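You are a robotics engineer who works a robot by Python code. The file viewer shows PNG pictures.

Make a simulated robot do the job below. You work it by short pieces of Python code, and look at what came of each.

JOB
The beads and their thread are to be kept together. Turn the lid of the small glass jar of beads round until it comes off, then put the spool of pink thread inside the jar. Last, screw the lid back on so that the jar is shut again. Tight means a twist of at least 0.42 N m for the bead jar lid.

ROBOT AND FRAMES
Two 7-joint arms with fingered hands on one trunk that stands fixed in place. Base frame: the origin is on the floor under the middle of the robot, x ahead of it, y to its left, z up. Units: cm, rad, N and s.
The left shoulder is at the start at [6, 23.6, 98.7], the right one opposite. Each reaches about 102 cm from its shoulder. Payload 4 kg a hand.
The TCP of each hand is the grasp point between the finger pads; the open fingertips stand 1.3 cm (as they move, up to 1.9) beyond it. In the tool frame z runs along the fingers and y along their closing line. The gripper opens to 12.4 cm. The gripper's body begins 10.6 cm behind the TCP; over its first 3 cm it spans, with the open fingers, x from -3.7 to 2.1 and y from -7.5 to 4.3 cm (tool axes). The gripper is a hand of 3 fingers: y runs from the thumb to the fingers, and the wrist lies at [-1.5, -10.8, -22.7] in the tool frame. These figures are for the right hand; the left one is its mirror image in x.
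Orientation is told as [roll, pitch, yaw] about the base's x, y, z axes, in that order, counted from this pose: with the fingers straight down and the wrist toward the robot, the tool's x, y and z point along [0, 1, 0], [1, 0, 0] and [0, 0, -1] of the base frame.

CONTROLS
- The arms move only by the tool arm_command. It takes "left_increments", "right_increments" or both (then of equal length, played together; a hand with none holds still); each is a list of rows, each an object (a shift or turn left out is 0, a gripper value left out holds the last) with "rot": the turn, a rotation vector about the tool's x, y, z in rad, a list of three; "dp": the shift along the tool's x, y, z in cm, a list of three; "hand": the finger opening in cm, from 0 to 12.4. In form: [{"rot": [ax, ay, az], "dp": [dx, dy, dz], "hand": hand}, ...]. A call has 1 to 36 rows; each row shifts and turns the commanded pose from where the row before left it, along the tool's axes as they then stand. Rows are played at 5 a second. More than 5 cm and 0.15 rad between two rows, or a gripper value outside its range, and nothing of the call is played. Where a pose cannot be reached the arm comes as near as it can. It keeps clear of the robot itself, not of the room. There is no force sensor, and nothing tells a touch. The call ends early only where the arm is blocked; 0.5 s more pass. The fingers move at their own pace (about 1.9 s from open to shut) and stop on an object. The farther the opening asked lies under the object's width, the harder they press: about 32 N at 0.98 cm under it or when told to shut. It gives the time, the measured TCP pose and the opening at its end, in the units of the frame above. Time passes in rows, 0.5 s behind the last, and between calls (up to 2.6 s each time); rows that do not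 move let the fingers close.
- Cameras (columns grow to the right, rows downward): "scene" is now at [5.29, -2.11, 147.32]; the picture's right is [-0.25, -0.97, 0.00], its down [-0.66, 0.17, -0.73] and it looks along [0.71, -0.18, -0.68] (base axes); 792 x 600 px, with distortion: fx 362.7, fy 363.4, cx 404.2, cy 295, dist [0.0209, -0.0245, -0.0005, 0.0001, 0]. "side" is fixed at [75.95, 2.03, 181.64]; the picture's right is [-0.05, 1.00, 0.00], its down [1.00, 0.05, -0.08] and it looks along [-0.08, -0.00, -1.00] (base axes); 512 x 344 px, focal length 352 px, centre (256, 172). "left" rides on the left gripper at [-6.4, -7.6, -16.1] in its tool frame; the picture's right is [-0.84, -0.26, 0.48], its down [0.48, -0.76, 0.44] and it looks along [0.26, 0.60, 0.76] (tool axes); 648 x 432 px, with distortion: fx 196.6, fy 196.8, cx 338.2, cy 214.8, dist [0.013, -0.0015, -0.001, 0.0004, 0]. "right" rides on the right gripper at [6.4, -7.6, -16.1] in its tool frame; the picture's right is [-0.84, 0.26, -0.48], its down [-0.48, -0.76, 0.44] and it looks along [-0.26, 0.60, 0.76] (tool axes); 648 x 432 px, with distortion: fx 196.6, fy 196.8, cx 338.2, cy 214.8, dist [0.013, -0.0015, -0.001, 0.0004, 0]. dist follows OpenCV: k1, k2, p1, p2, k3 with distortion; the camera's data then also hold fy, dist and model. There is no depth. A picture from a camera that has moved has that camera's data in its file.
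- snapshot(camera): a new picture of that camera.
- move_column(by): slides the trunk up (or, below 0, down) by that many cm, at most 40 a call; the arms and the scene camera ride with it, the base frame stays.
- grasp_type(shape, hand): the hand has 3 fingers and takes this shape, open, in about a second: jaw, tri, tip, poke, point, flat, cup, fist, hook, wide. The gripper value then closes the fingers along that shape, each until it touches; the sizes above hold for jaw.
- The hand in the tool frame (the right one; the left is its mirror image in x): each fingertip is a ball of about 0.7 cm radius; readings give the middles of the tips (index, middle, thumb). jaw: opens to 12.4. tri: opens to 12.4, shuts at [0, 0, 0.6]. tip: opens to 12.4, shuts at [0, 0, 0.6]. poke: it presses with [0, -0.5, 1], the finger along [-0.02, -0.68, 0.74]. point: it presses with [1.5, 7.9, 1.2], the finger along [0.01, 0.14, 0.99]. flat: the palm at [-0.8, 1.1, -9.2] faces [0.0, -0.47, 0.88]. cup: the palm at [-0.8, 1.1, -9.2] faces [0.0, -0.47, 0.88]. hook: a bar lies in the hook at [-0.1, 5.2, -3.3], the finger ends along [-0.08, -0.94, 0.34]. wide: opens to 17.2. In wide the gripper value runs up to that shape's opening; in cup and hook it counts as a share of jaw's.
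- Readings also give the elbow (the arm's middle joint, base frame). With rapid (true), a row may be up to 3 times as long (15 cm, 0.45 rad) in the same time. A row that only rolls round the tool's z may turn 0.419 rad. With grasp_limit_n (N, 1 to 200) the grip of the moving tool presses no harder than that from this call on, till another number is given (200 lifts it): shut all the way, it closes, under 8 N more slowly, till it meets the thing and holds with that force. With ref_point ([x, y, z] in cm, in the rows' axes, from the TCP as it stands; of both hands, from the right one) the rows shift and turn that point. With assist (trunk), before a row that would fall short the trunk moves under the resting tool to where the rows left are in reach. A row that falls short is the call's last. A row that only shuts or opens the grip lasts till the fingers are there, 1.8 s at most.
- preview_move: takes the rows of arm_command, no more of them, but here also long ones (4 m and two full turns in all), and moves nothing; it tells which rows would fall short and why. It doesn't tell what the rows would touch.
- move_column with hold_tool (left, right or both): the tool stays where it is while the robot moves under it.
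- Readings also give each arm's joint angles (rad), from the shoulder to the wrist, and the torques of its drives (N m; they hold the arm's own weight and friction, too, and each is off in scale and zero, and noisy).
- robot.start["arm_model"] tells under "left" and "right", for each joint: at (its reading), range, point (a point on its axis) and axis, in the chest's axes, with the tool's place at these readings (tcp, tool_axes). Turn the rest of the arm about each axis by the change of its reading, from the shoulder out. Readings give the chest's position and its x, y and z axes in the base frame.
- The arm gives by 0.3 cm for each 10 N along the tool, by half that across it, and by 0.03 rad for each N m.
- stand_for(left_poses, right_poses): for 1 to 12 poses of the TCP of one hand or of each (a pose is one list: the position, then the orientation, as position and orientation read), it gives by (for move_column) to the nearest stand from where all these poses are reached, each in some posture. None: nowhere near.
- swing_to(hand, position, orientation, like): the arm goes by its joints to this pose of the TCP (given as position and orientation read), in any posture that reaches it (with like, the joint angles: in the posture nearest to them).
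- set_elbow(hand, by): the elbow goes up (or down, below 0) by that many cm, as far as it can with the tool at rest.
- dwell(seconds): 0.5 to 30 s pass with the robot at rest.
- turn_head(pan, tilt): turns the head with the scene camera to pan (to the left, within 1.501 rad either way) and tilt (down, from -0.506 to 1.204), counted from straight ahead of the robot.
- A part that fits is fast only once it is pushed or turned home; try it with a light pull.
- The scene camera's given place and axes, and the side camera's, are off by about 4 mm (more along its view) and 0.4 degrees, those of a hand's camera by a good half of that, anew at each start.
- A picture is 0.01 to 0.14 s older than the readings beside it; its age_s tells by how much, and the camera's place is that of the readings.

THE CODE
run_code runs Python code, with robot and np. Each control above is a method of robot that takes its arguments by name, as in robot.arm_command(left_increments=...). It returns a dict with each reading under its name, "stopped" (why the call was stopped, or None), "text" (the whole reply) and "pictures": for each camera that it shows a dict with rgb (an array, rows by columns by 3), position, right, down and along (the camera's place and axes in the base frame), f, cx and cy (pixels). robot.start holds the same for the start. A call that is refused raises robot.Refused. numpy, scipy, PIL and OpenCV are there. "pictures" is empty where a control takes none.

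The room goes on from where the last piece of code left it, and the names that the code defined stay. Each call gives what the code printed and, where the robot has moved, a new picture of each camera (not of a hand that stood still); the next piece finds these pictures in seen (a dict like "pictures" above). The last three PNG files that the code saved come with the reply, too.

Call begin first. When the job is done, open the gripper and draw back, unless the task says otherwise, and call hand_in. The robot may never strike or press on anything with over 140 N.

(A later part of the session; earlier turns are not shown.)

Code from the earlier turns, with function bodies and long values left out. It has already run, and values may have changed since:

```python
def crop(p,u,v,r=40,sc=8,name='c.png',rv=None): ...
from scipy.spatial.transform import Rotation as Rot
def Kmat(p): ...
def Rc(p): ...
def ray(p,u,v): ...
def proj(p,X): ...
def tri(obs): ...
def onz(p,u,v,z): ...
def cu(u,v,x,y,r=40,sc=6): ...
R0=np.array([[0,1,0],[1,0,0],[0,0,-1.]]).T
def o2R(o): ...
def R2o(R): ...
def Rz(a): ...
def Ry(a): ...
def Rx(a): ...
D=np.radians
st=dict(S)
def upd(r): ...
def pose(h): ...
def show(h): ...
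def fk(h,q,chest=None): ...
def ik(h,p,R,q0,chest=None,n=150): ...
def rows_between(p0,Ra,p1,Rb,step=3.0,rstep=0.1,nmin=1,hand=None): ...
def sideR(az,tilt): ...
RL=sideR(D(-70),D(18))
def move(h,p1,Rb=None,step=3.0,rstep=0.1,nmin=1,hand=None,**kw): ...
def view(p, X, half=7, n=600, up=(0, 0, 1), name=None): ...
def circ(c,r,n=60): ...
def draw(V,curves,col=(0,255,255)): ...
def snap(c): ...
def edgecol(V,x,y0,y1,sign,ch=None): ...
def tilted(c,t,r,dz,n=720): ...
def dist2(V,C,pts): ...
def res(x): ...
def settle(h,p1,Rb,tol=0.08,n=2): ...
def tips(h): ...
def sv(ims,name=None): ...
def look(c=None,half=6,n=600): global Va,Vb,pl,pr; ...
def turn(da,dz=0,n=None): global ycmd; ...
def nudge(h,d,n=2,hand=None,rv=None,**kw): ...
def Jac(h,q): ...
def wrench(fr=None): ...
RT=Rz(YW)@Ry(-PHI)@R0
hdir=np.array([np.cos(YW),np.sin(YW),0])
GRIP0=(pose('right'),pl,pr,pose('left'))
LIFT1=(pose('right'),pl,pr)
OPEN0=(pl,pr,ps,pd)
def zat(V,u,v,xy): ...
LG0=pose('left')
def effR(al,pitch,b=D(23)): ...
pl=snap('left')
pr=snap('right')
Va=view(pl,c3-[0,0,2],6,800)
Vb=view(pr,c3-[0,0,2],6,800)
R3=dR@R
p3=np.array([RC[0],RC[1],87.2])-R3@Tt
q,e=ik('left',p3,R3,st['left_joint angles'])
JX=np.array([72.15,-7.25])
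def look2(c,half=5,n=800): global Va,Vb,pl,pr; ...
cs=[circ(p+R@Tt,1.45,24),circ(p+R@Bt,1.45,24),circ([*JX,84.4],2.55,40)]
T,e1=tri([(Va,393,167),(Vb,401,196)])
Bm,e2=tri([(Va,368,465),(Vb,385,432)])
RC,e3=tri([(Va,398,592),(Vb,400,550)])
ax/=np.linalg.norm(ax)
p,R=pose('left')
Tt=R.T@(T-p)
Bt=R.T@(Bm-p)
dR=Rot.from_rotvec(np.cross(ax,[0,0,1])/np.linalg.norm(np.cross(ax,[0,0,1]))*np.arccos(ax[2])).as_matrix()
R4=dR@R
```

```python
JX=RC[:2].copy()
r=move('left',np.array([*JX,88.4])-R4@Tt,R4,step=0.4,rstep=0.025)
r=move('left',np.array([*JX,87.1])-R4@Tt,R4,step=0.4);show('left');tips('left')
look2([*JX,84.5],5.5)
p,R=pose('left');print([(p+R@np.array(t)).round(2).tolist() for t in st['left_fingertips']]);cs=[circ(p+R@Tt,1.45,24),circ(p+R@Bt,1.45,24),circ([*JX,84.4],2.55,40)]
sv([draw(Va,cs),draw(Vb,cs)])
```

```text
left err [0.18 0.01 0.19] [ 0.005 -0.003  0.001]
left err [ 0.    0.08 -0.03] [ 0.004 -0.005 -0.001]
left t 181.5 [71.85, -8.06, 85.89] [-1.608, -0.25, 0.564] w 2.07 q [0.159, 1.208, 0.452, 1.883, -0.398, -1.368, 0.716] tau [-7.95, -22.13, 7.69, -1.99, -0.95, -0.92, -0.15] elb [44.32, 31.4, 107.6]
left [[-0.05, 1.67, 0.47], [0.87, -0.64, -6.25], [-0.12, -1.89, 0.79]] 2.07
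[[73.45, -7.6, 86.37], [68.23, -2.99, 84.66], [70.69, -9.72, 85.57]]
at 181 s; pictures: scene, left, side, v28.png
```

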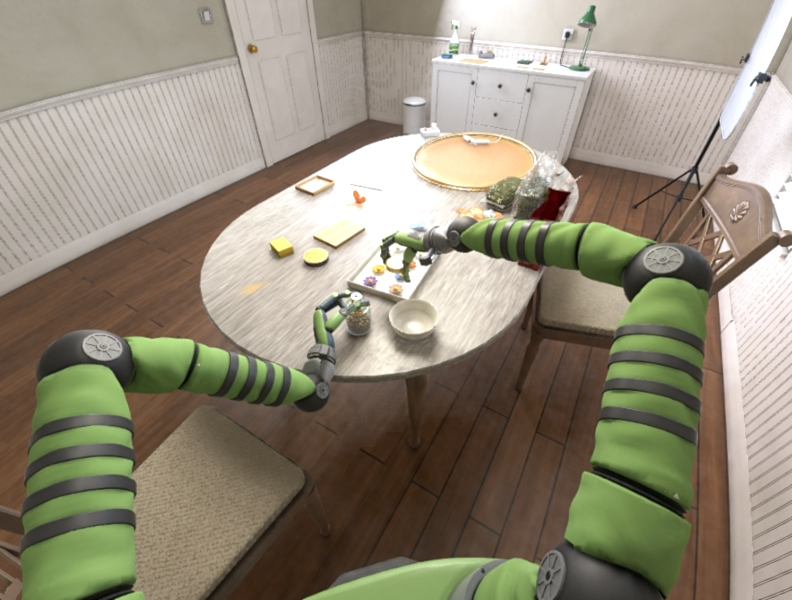

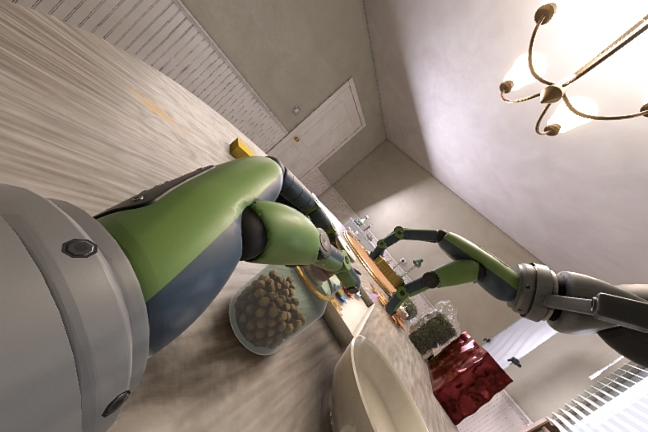

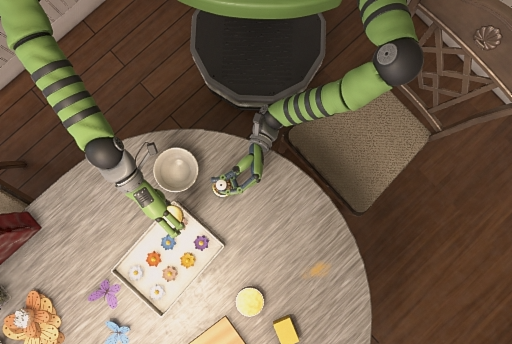

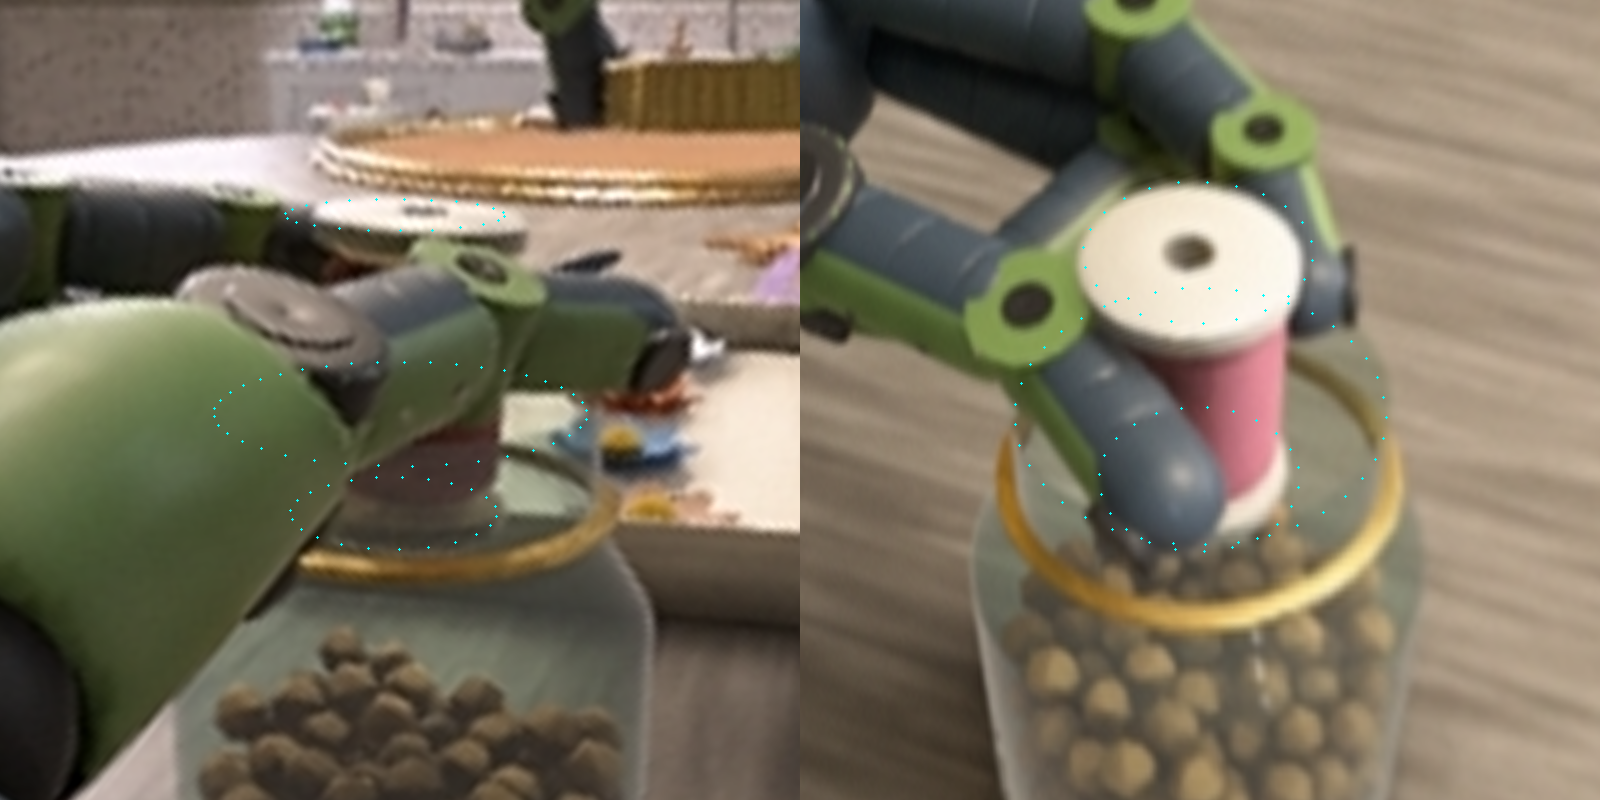

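```python
r=upd(robot.arm_command(left_increments=[{'hand':6.0},{},{}],grasp_limit_n=200));tips('left')
look2([*JX,83],5.5,600);V1=Vb
nudge('left',[0,0,3],n=3)
look2([*JX,82],5.5,600);sv([V1,Va,Vb])
```

```text
left [[-0.02, 3.71, 0.43], [0.85, -0.81, -5.89], [-0.09, -3.86, 0.78]] 6.09
left [71.77, -8.24, 88.65] [-1.609, -0.247, 0.564] 6.12 [[-0.02, 3.71, 0.43], [0.77, -0.81, -5.77], [-0.09, -3.86, 0.78]] [-8.5, -22.71, 8.17, -2.23, -0.77, -0.79, -0.16]
at 184 s; pictures: scene, left, side, v29.png
```

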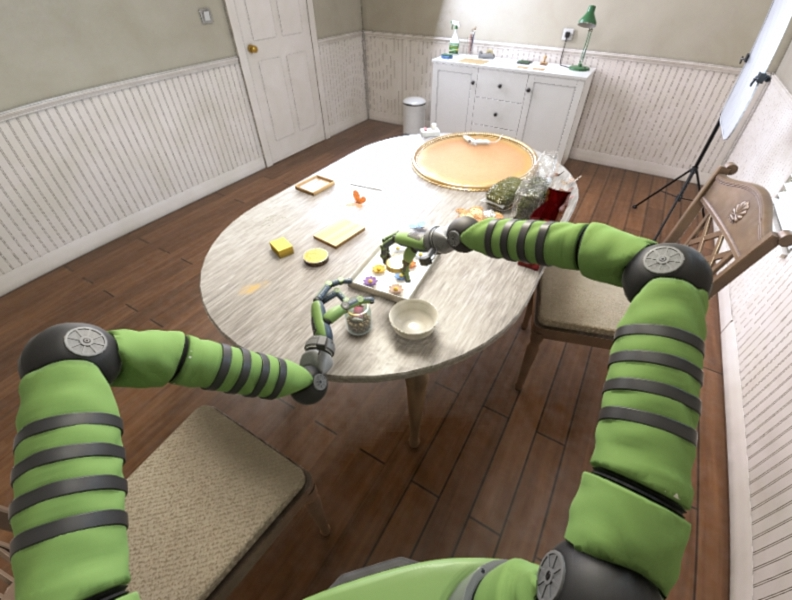

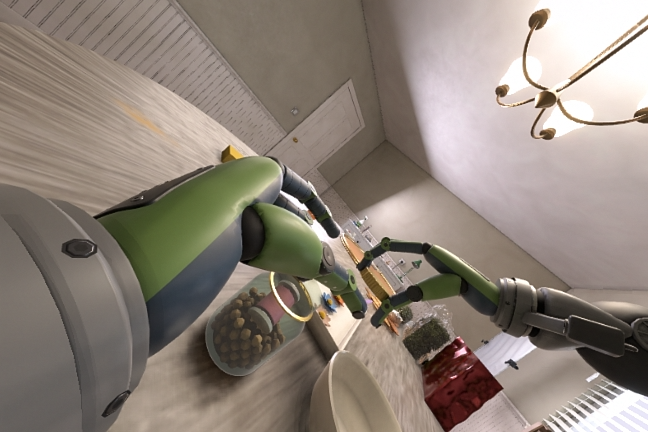

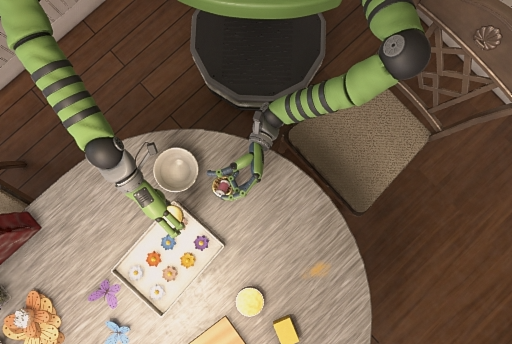

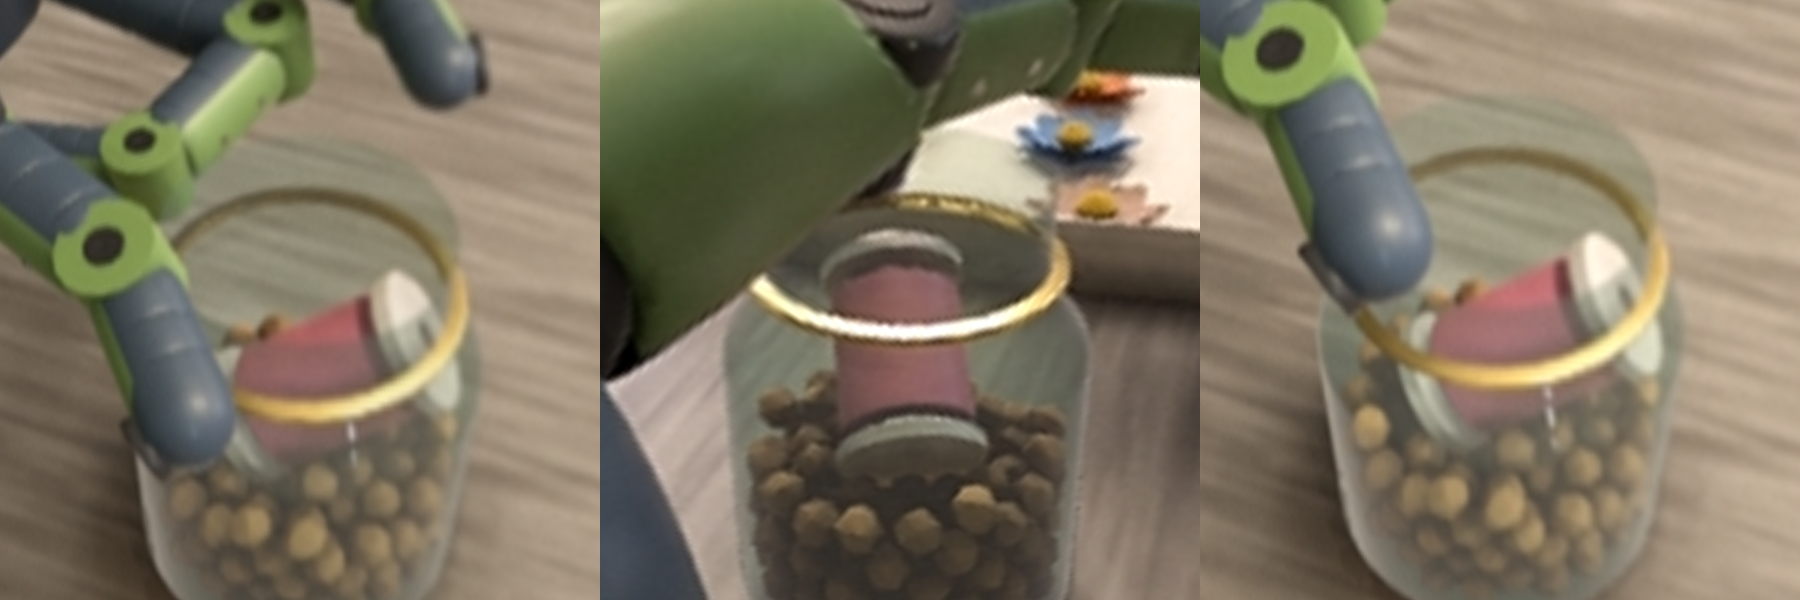

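```python
print('spool highest',tri([(Va,295,232),(Vb,395,235)]),'ring',tri([(Va,307,270),(Vb,305,267)]))
pG,RG=LG0;print(pG,R2o(RG))
r=move('left',pG-RL[:,2]*6+[0,0,11],RG,step=2,rstep=0.07)
r=move('left',pG-RL[:,2]*11+[0,0,6],RG,step=2)
r=upd(robot.grasp_type(shape='jaw',hand='left'));tips('left')
r=move('left',pG-RL[:,2]*8,RG,step=2)
r=move('left',pG,RG,step=1.5);settle('left',pG,RG,tol=0.12);show('left')
r=upd(robot.arm_command(left_increments=[{'hand':9.0},{}]));tips('left')
look2([*JX,81.5],6,700);cs=[circ(RC,2.8,40)];sv([draw(Va,cs),draw(Vb,cs)])
```

```text
spool highest (array([73.68892971, -7.61164734, 82.95602344]), [0.38, 0.38]) ring (array([72.18172189, -7.27264321, 82.71815454]), [0.14, 0.14])
[71.18 -7.54 78.77] [-1.246 -0.023  0.356]
left err [0.03 0.17 0.15] [-0.001  0.002  0.001]
left err [0.08 0.02 0.14] [0.    0.    0.001]
left [[-0.78, 6.92, 0.5], [0.9, 6.2, 0.64], [0.02, -6.84, 0.19]] 12.1
left err [-0.17 -0.06  0.13] [-0.002 -0.001  0.001]
left err [ 0.03  0.11 -0.24] [-0.001  0.002 -0.001]
left err [ 0.07 -0.01 -0.03] [0.    0.    0.001]
left t 192.9 [71.25, -7.55, 78.74] [-1.246, -0.023, 0.357] w 11.84 q [0.18, 1.098, 0.431, 1.895, -0.255, -0.864, 0.674] tau [-8.5, -22.81, 7.91, -2.73, -0.63, -0.83, -0.17] elb [42.66, 33.56, 110.93]
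left [[-0.76, 5.16, 0.49], [0.95, 5.25, 0.48], [-0.08, -5.34, 0.38]] 8.98
at 195 s; pictures: scene, left, side, v30.png
```

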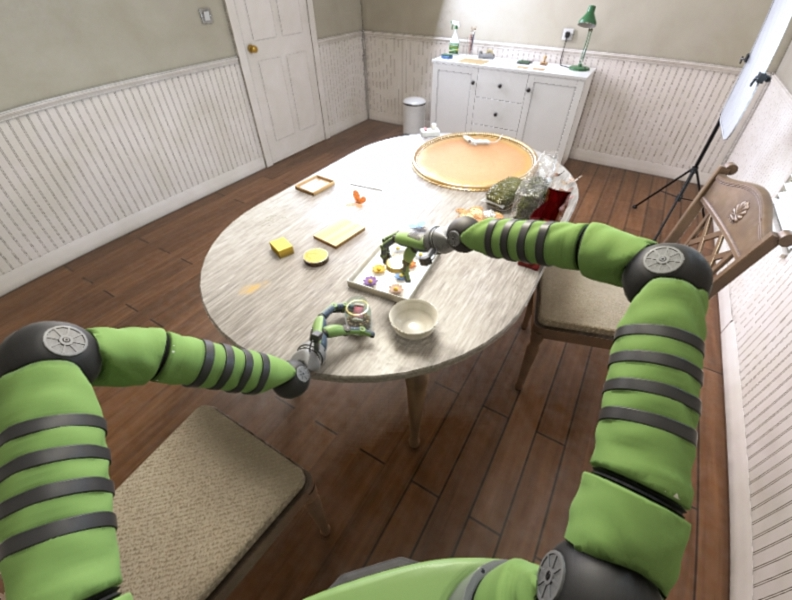

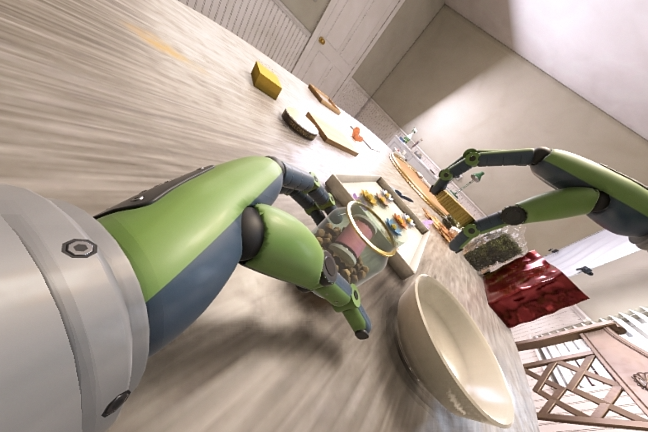

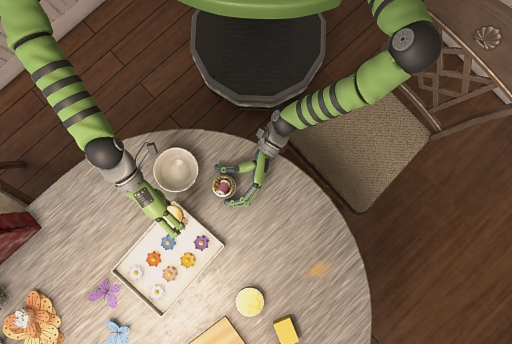

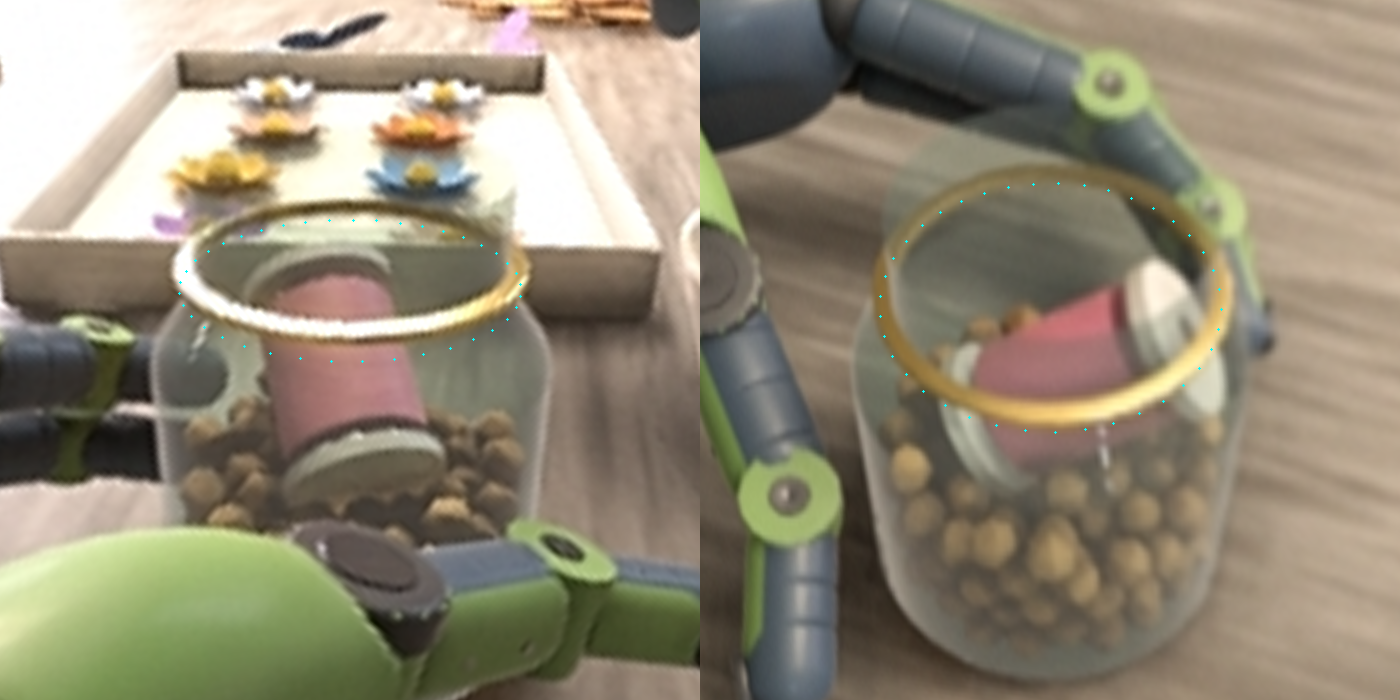

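```python
r=upd(robot.arm_command(left_increments=[{'hand':8.2},{'hand':7.5},{'hand':6.5},{},{}],grasp_limit_n=10));tips('left')
r=upd(robot.arm_command(left_increments=[{'hand':0.0},{},{},{}],grasp_limit_n=200));tips('left');show('left')
look2([*JX,81.5],6,600);W1,W2=Va,Vb
Vo=view(OPEN0[0],[*JX,81.5],6,600)
sv([Vo,W1,W2])
(pr1,Rr1),_,_=LIFT1
r=move('right',[76,-14,91],RT,step=1.5,rstep=0.05)
r=move('right',pr1+[0,0,4.5],RT,step=1.5,rstep=0.05);tips('right');show('right')
```

```text
left [[-0.77, 4.61, 0.41], [0.84, 4.6, 0.4], [0.05, -4.23, 0.67]] 8.4
left [[-0.77, 4.61, 0.41], [0.84, 4.6, 0.4], [0.08, -3.78, 0.78]] 7.31
left t 198.2 [71.24, -7.55, 78.75] [-1.245, -0.024, 0.356] w 7.31 q [0.178, 1.098, 0.431, 1.895, -0.253, -0.864, 0.672] tau [-7.85, -22.48, 7.25, -3.29, -0.56, -0.82, -0.13] elb [42.82, 33.04, 111.03]
right err [-0.09 -0.13  0.09] [0.003 0.002 0.004]
right err [ 0.14 -0.02 -0.06] [ 0.002 -0.005  0.001]
right [[0.79, 3.78, 0.52], [-0.9, 3.88, 0.5], [0.01, -3.83, 0.75]] 6.2
right t 203.2 [71.64, -7.78, 90.08] [-0.003, -0.353, 0.945] w 6.2 q [0.642, 0.911, 1.077, 1.702, -0.855, 0.365, -0.363] tau [-9.32, -23.6, 10.01, -3.74, -0.04, -1.18, 0.1] elb [34.21, -47.1, 114.46]
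at 203 s; pictures: scene, right, left, side, v31.png
```

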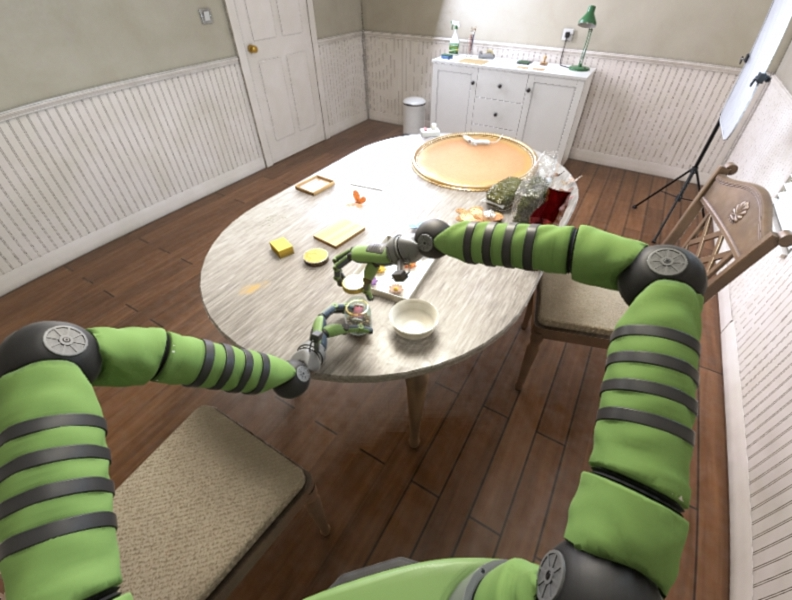

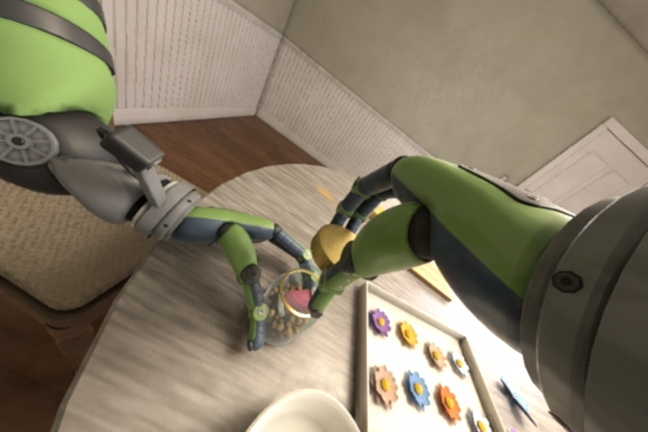

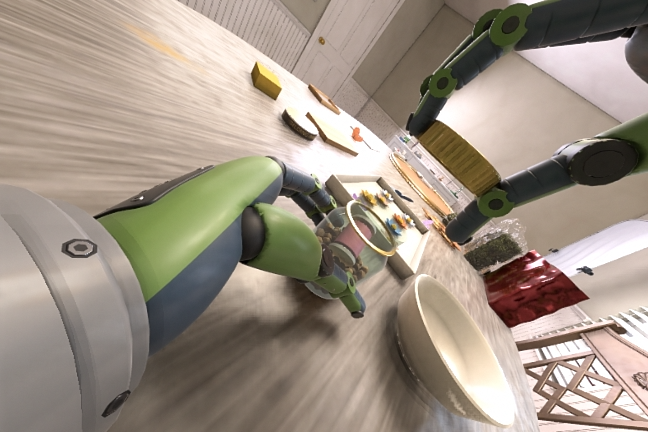

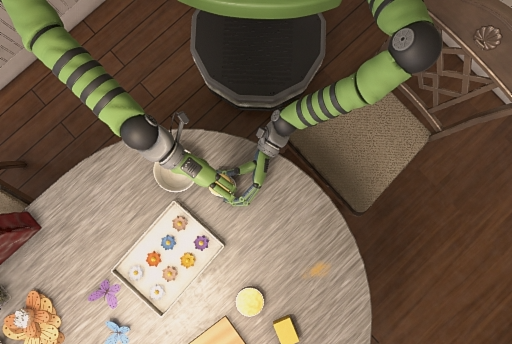

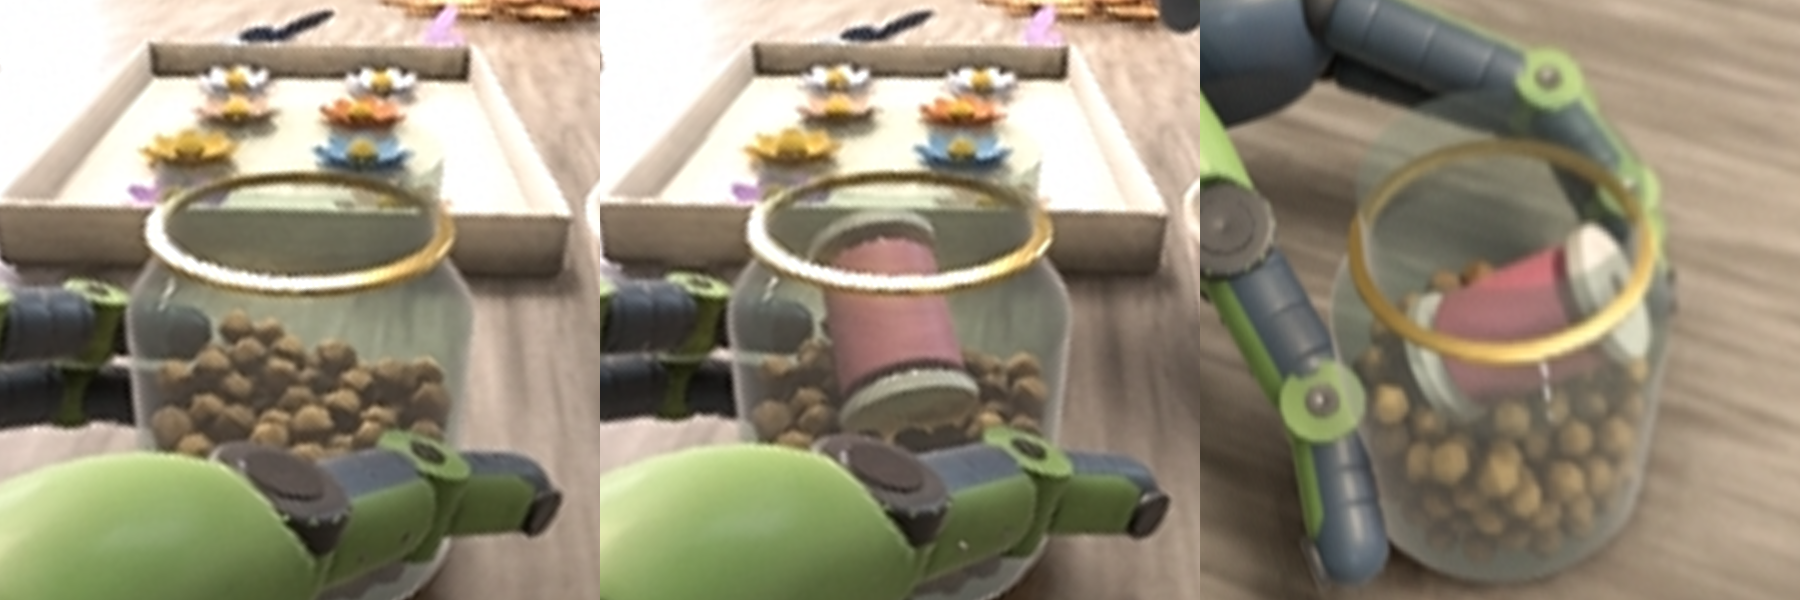

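```python
r=move('right',pr1,Rr1,step=0.8);show('right')
c0=[72.1,-7.25,85];look(c=c0,half=5,n=600)
Vo=view(LIFT1[1],np.array(c0)-[0,0,1],5,600);Vo2=view(LIFT1[2],c0,5,600)
sv([Vo,Va]);sv([Vo2,Vb]);print(pr1,R2o(Rr1),GRIP0[0][0])
```

```text
right err [-0.13  0.1  -0.14] [-0.    -0.003 -0.   ]
right t 207.5 [71.37, -7.66, 85.5] [-0.003, -0.35, 0.939] w 6.2 q [0.63, 0.942, 0.998, 1.724, -0.888, 0.284, -0.361] tau [-9.78, -23.02, 9.79, -3.25, -0.07, -1.2, 0.06] elb [35.22, -46.96, 113.19]
[71.5  -7.76 85.64] [-5.55111512e-17 -3.48000000e-01  9.38000000e-01] [71.5  -7.8  83.82]
at 208 s; pictures: scene, right, side, v32.png, v33.png
```

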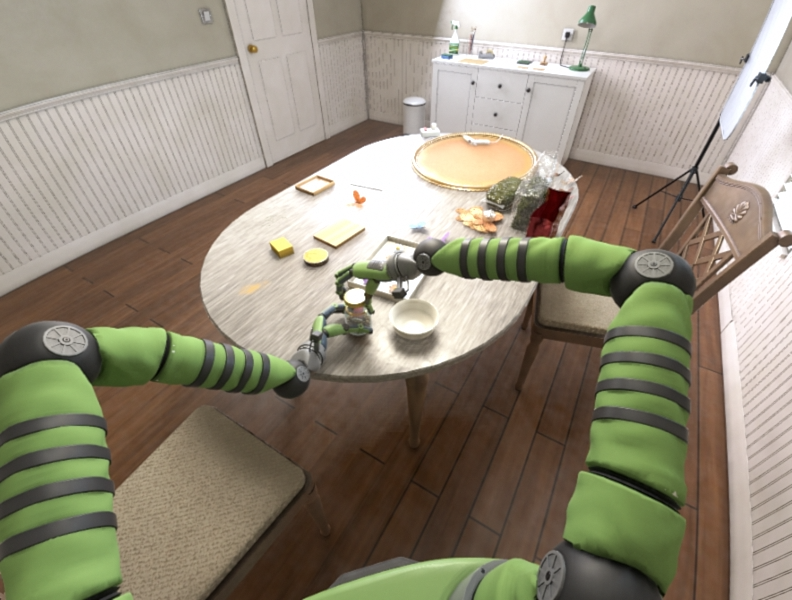

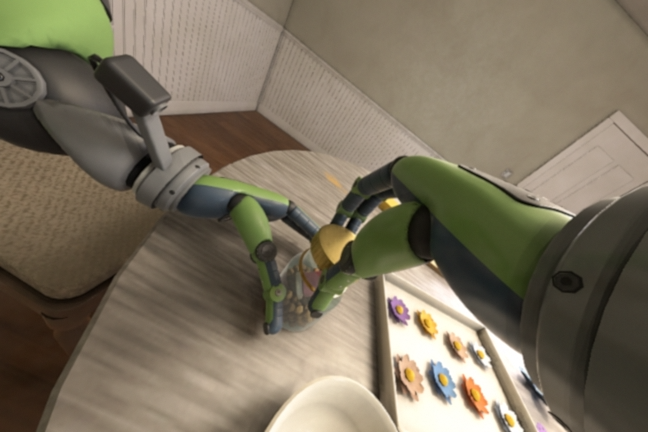

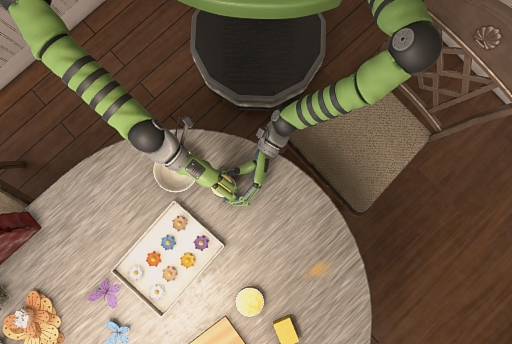

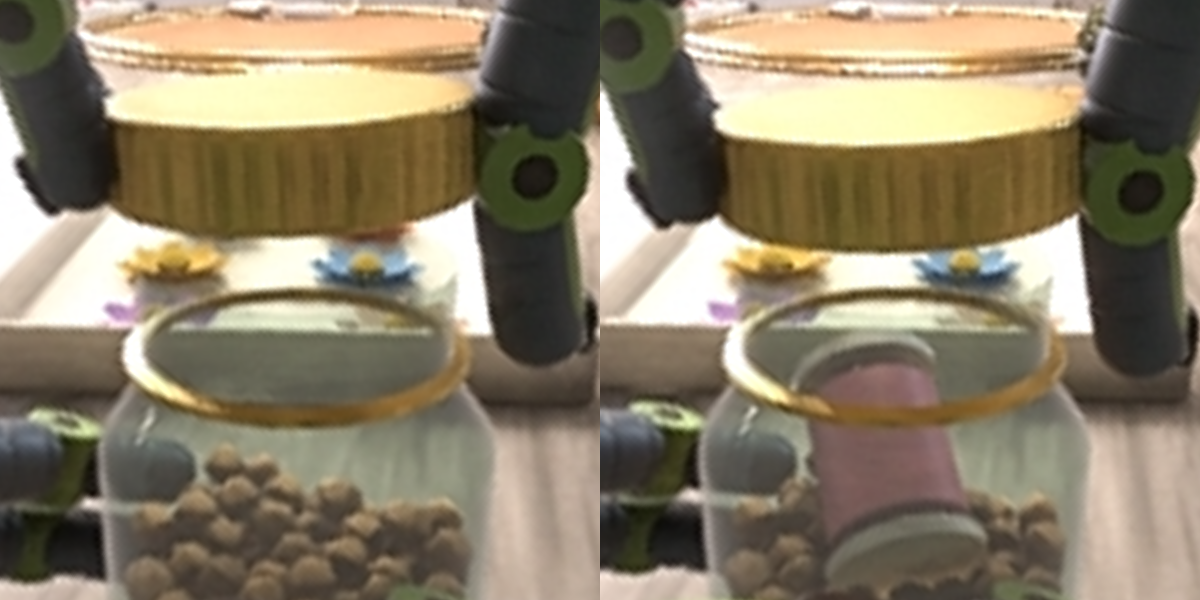

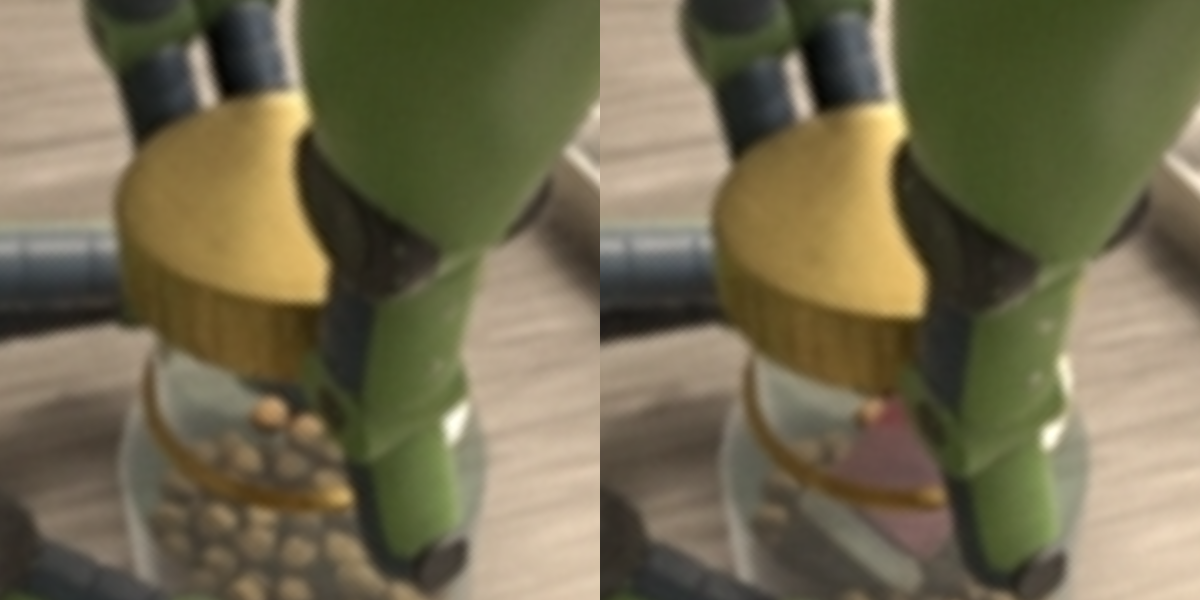

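```python
side=np.array([-hdir[1],hdir[0],0])
nudge('right',[0.12,-0.08,0],n=2,rv=-0.028*side)
free=np.array(st['right_joint torques']);ims=[]
for dz in (-0.7,-0.5,-0.45):
    nudge('right',[0,0,dz],n=3);print(wrench());look(c=c0,half=5,n=550);ims.append(Va)
sv(ims)
```

```text
right [71.55, -7.87, 85.55] [-0.004, -0.372, 0.939] 6.2 [[0.79, 3.78, 0.52], [-0.9, 3.88, 0.5], [0.01, -3.83, 0.75]] [-9.18, -23.04, 10.89, -3.18, 0.1, -1.16, 0.03]
right [71.59, -7.83, 84.96] [-0.001, -0.375, 0.936] 6.2 [[0.79, 3.78, 0.52], [-0.9, 3.88, 0.5], [0.01, -3.83, 0.75]] [-9.42, -23.01, 9.96, -2.79, -0.07, -1.23, 0.02]
[ 1.   0.6 -1.3]
right [71.54, -7.61, 84.4] [-0.001, -0.375, 0.936] 6.23 [[0.79, 3.78, 0.52], [-0.9, 3.88, 0.5], [0.01, -3.83, 0.75]] [-9.22, -23.53, 10.67, -3.04, 0.05, -0.92, 0.01]
[-1.2 -0.9  0.5]
right [71.68, -7.56, 83.93] [-0.002, -0.376, 0.936] 6.23 [[0.79, 3.78, 0.52], [-0.9, 3.88, 0.5], [0.01, -3.83, 0.75]] [-8.97, -22.71, 10.01, -2.89, -0.03, -1.22, -0.01]
[ 1.1  0.4 -1.5]
at 214 s; pictures: scene, right, side, v34.png
```

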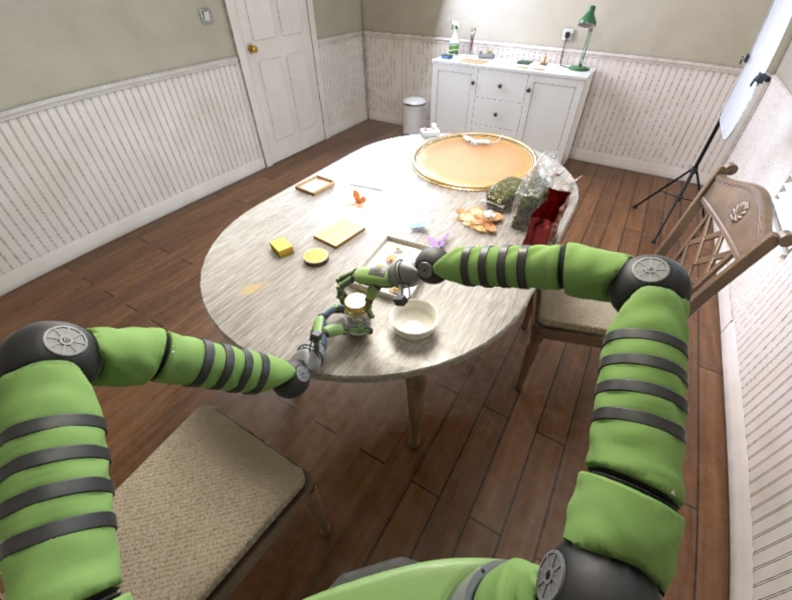

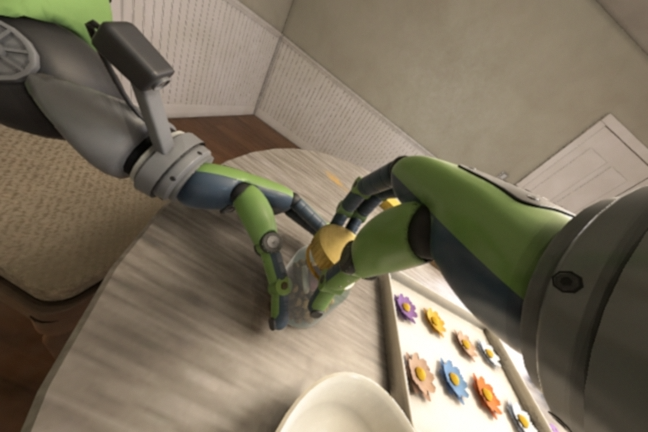

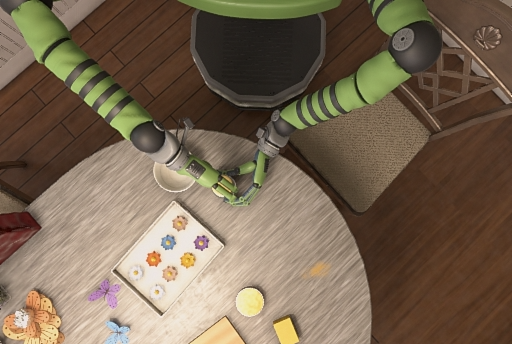

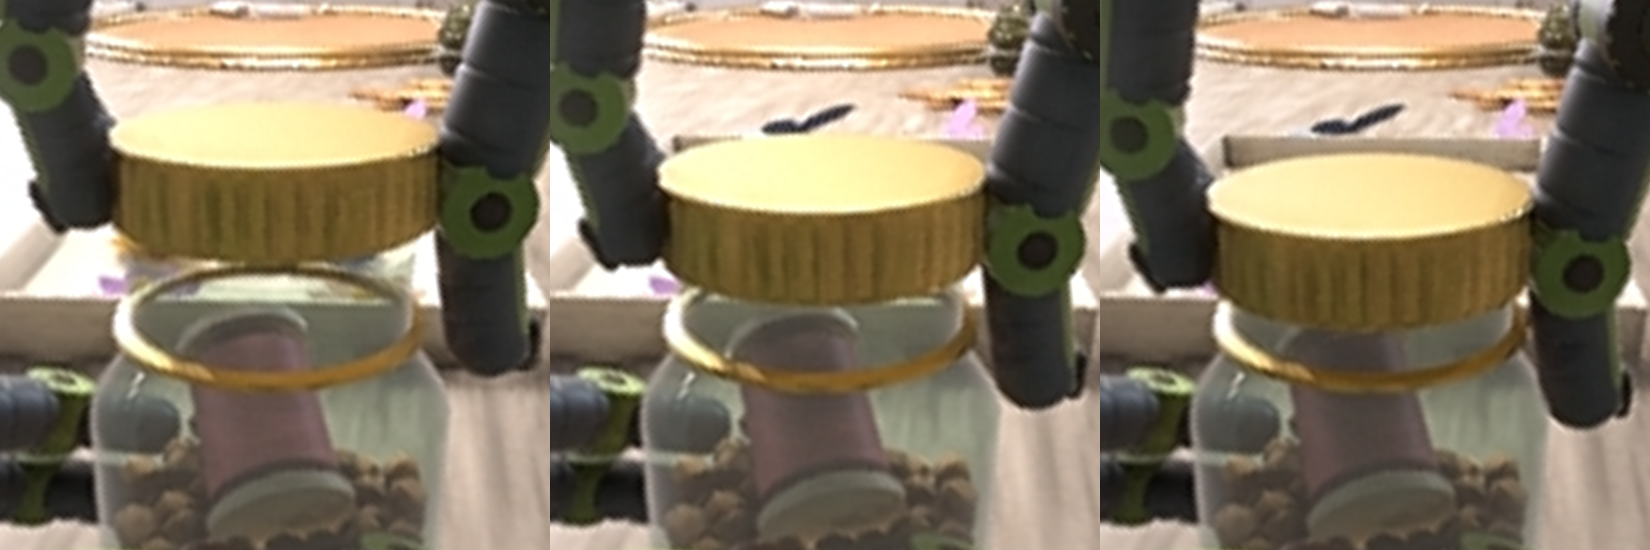

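```python
ims=[]
nudge('right',[0,0,-0.3],n=3);print(wrench());look(c=c0,half=5,n=550);ims.append(Va)
JA=np.array([72.12,-7.24])
def spin(da,dz=0,n=None):
    p,R=pose('right');n=n or int(np.ceil(abs(da)/0.06))
    o=R.T@(np.array([*JA,p[2]])-p);ax=R.T@np.array([0,0,1.])
    rows=[{'rot':(ax*da/n).tolist(),'dp':(ax*dz/n).tolist()}]*n
    r=upd(robot.arm_command(right_increments=rows,ref_point=o.tolist()))
    print(st['right_position'],st['right_orientation'],st['right_gripper_width'],st['right_joint torques'],'| L',st['left_position'],st['left_orientation'])
spin(-0.3,-0.03);look(c=c0,half=5,n=550);ims.append(Va)
spin(-0.3,-0.03);look(c=c0,half=5,n=550);ims.append(Va)
sv(ims)
```

```text
right [71.62, -7.76, 83.77] [-0.002, -0.376, 0.936] 6.23 [[0.79, 3.78, 0.52], [-0.9, 3.88, 0.5], [0.01, -3.83, 0.75]] [-9.32, -22.06, 9.12, -2.54, -0.07, -0.81, 0.02]
[ 0.7  0.8 -3.2]
[71.44, -7.69, 83.68] [0.002, -0.373, 0.635] 6.24 [-8.46, -20.66, 4.49, -4.2, -0.04, -0.63, 0.09] | L [71.21, -7.51, 78.76] [-1.245, -0.023, 0.352]
[71.4, -7.38, 83.7] [0.001, -0.377, 0.336] 6.12 [-8.39, -17.88, 1.89, -4.78, -0.08, -0.49, 0.11] | L [71.11, -7.59, 78.87] [-1.245, -0.023, 0.352]
at 221 s; pictures: scene, right, side, v35.png
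```

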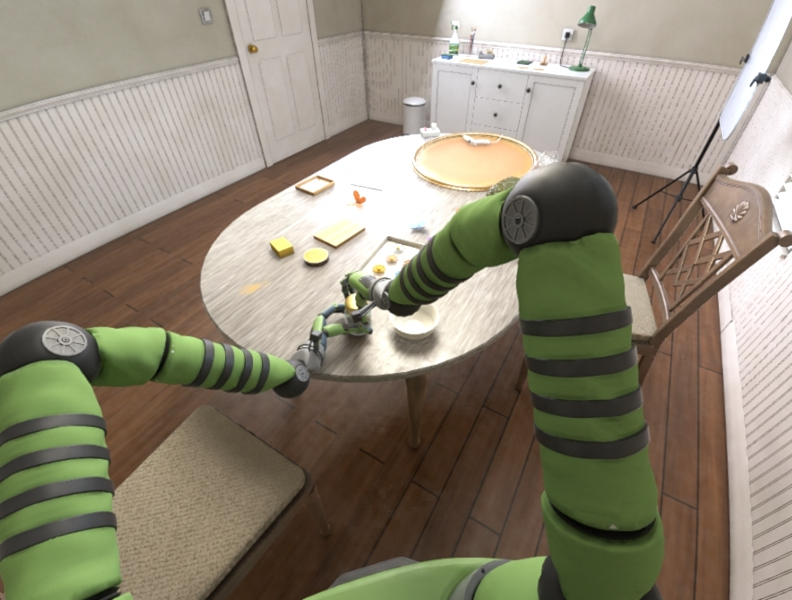

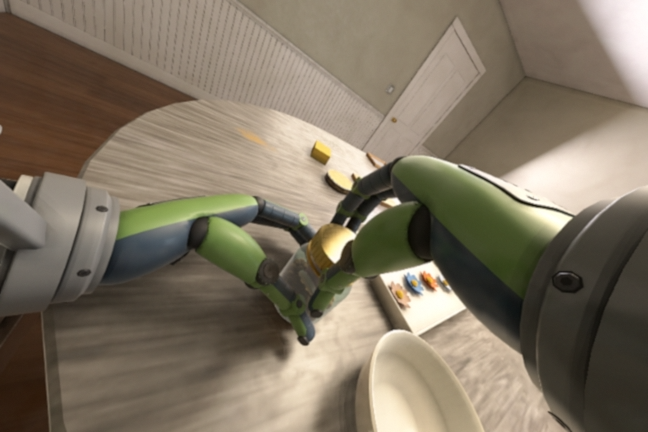

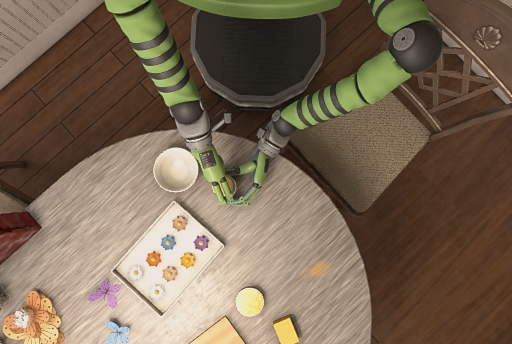

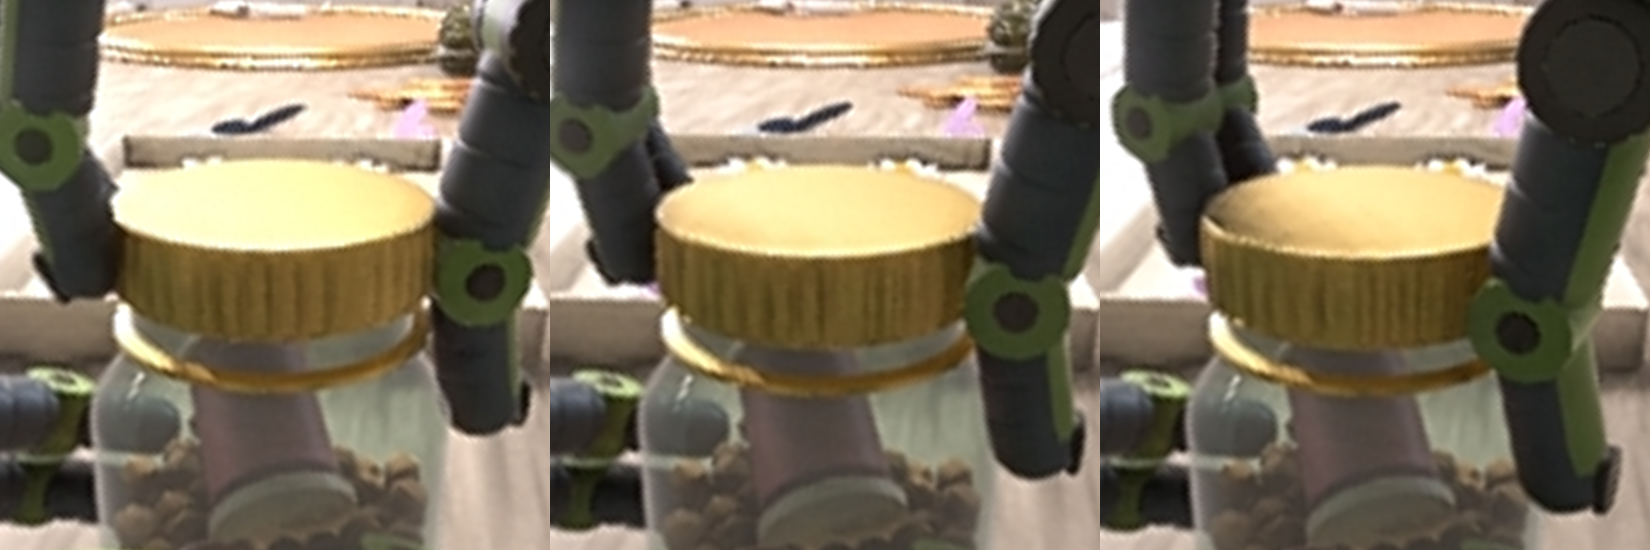

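```python
r=upd(robot.arm_command(right_increments=[{'hand':7.3},{}],grasp_limit_n=200));tips('right')
nudge('right',[0,0,2],n=3);nudge('right',[0,0,4],n=3,hand=9.5)
Ry1=Rz(D(88))@R0
r=move('right',[72.1,-7.3,89.5],Ry1,rstep=0.1);show('right')
look(c=c0,half=5,n=600);Jn=np.array([72.1,-7.28,85.15]);sv([draw(Va,[circ(Jn,2.93)]),draw(Vb,[circ(Jn,2.93)])])
```

```text
right [[0.79, 4.46, 0.59], [-0.84, 4.52, 0.55], [-0.01, -4.3, 0.47]] 7.33
right [71.35, -7.28, 85.51] [0.001, -0.375, 0.334] 7.33 [[0.79, 4.46, 0.59], [-0.84, 4.46, 0.46], [-0.05, -4.51, 0.49]] [-8.88, -20.07, 1.67, -6.66, -0.11, -1.05, 0.02]
right [71.34, -7.38, 89.56] [0.002, -0.377, 0.335] 9.35 [[0.79, 5.58, 0.53], [-0.98, 5.39, 0.52], [0.05, -5.74, 0.57]] [-8.31, -18.95, 1.65, -6.75, -0.1, -1.08, 0.02]
right err [-0.09  0.05 -0.07] [-0.003 -0.003  0.   ]
right t 230.6 [72.01, -7.25, 89.43] [-0.003, 0.003, 1.536] w 9.35 q [0.281, 1.011, 0.876, 1.168, -0.485, 1.112, -1.087] tau [-11.01, -26.37, 8.17, -4.49, 0.37, -0.33, -0.01] elb [40.73, -36.42, 114.26]
at 231 s; pictures: scene, right, side, v36.png
```

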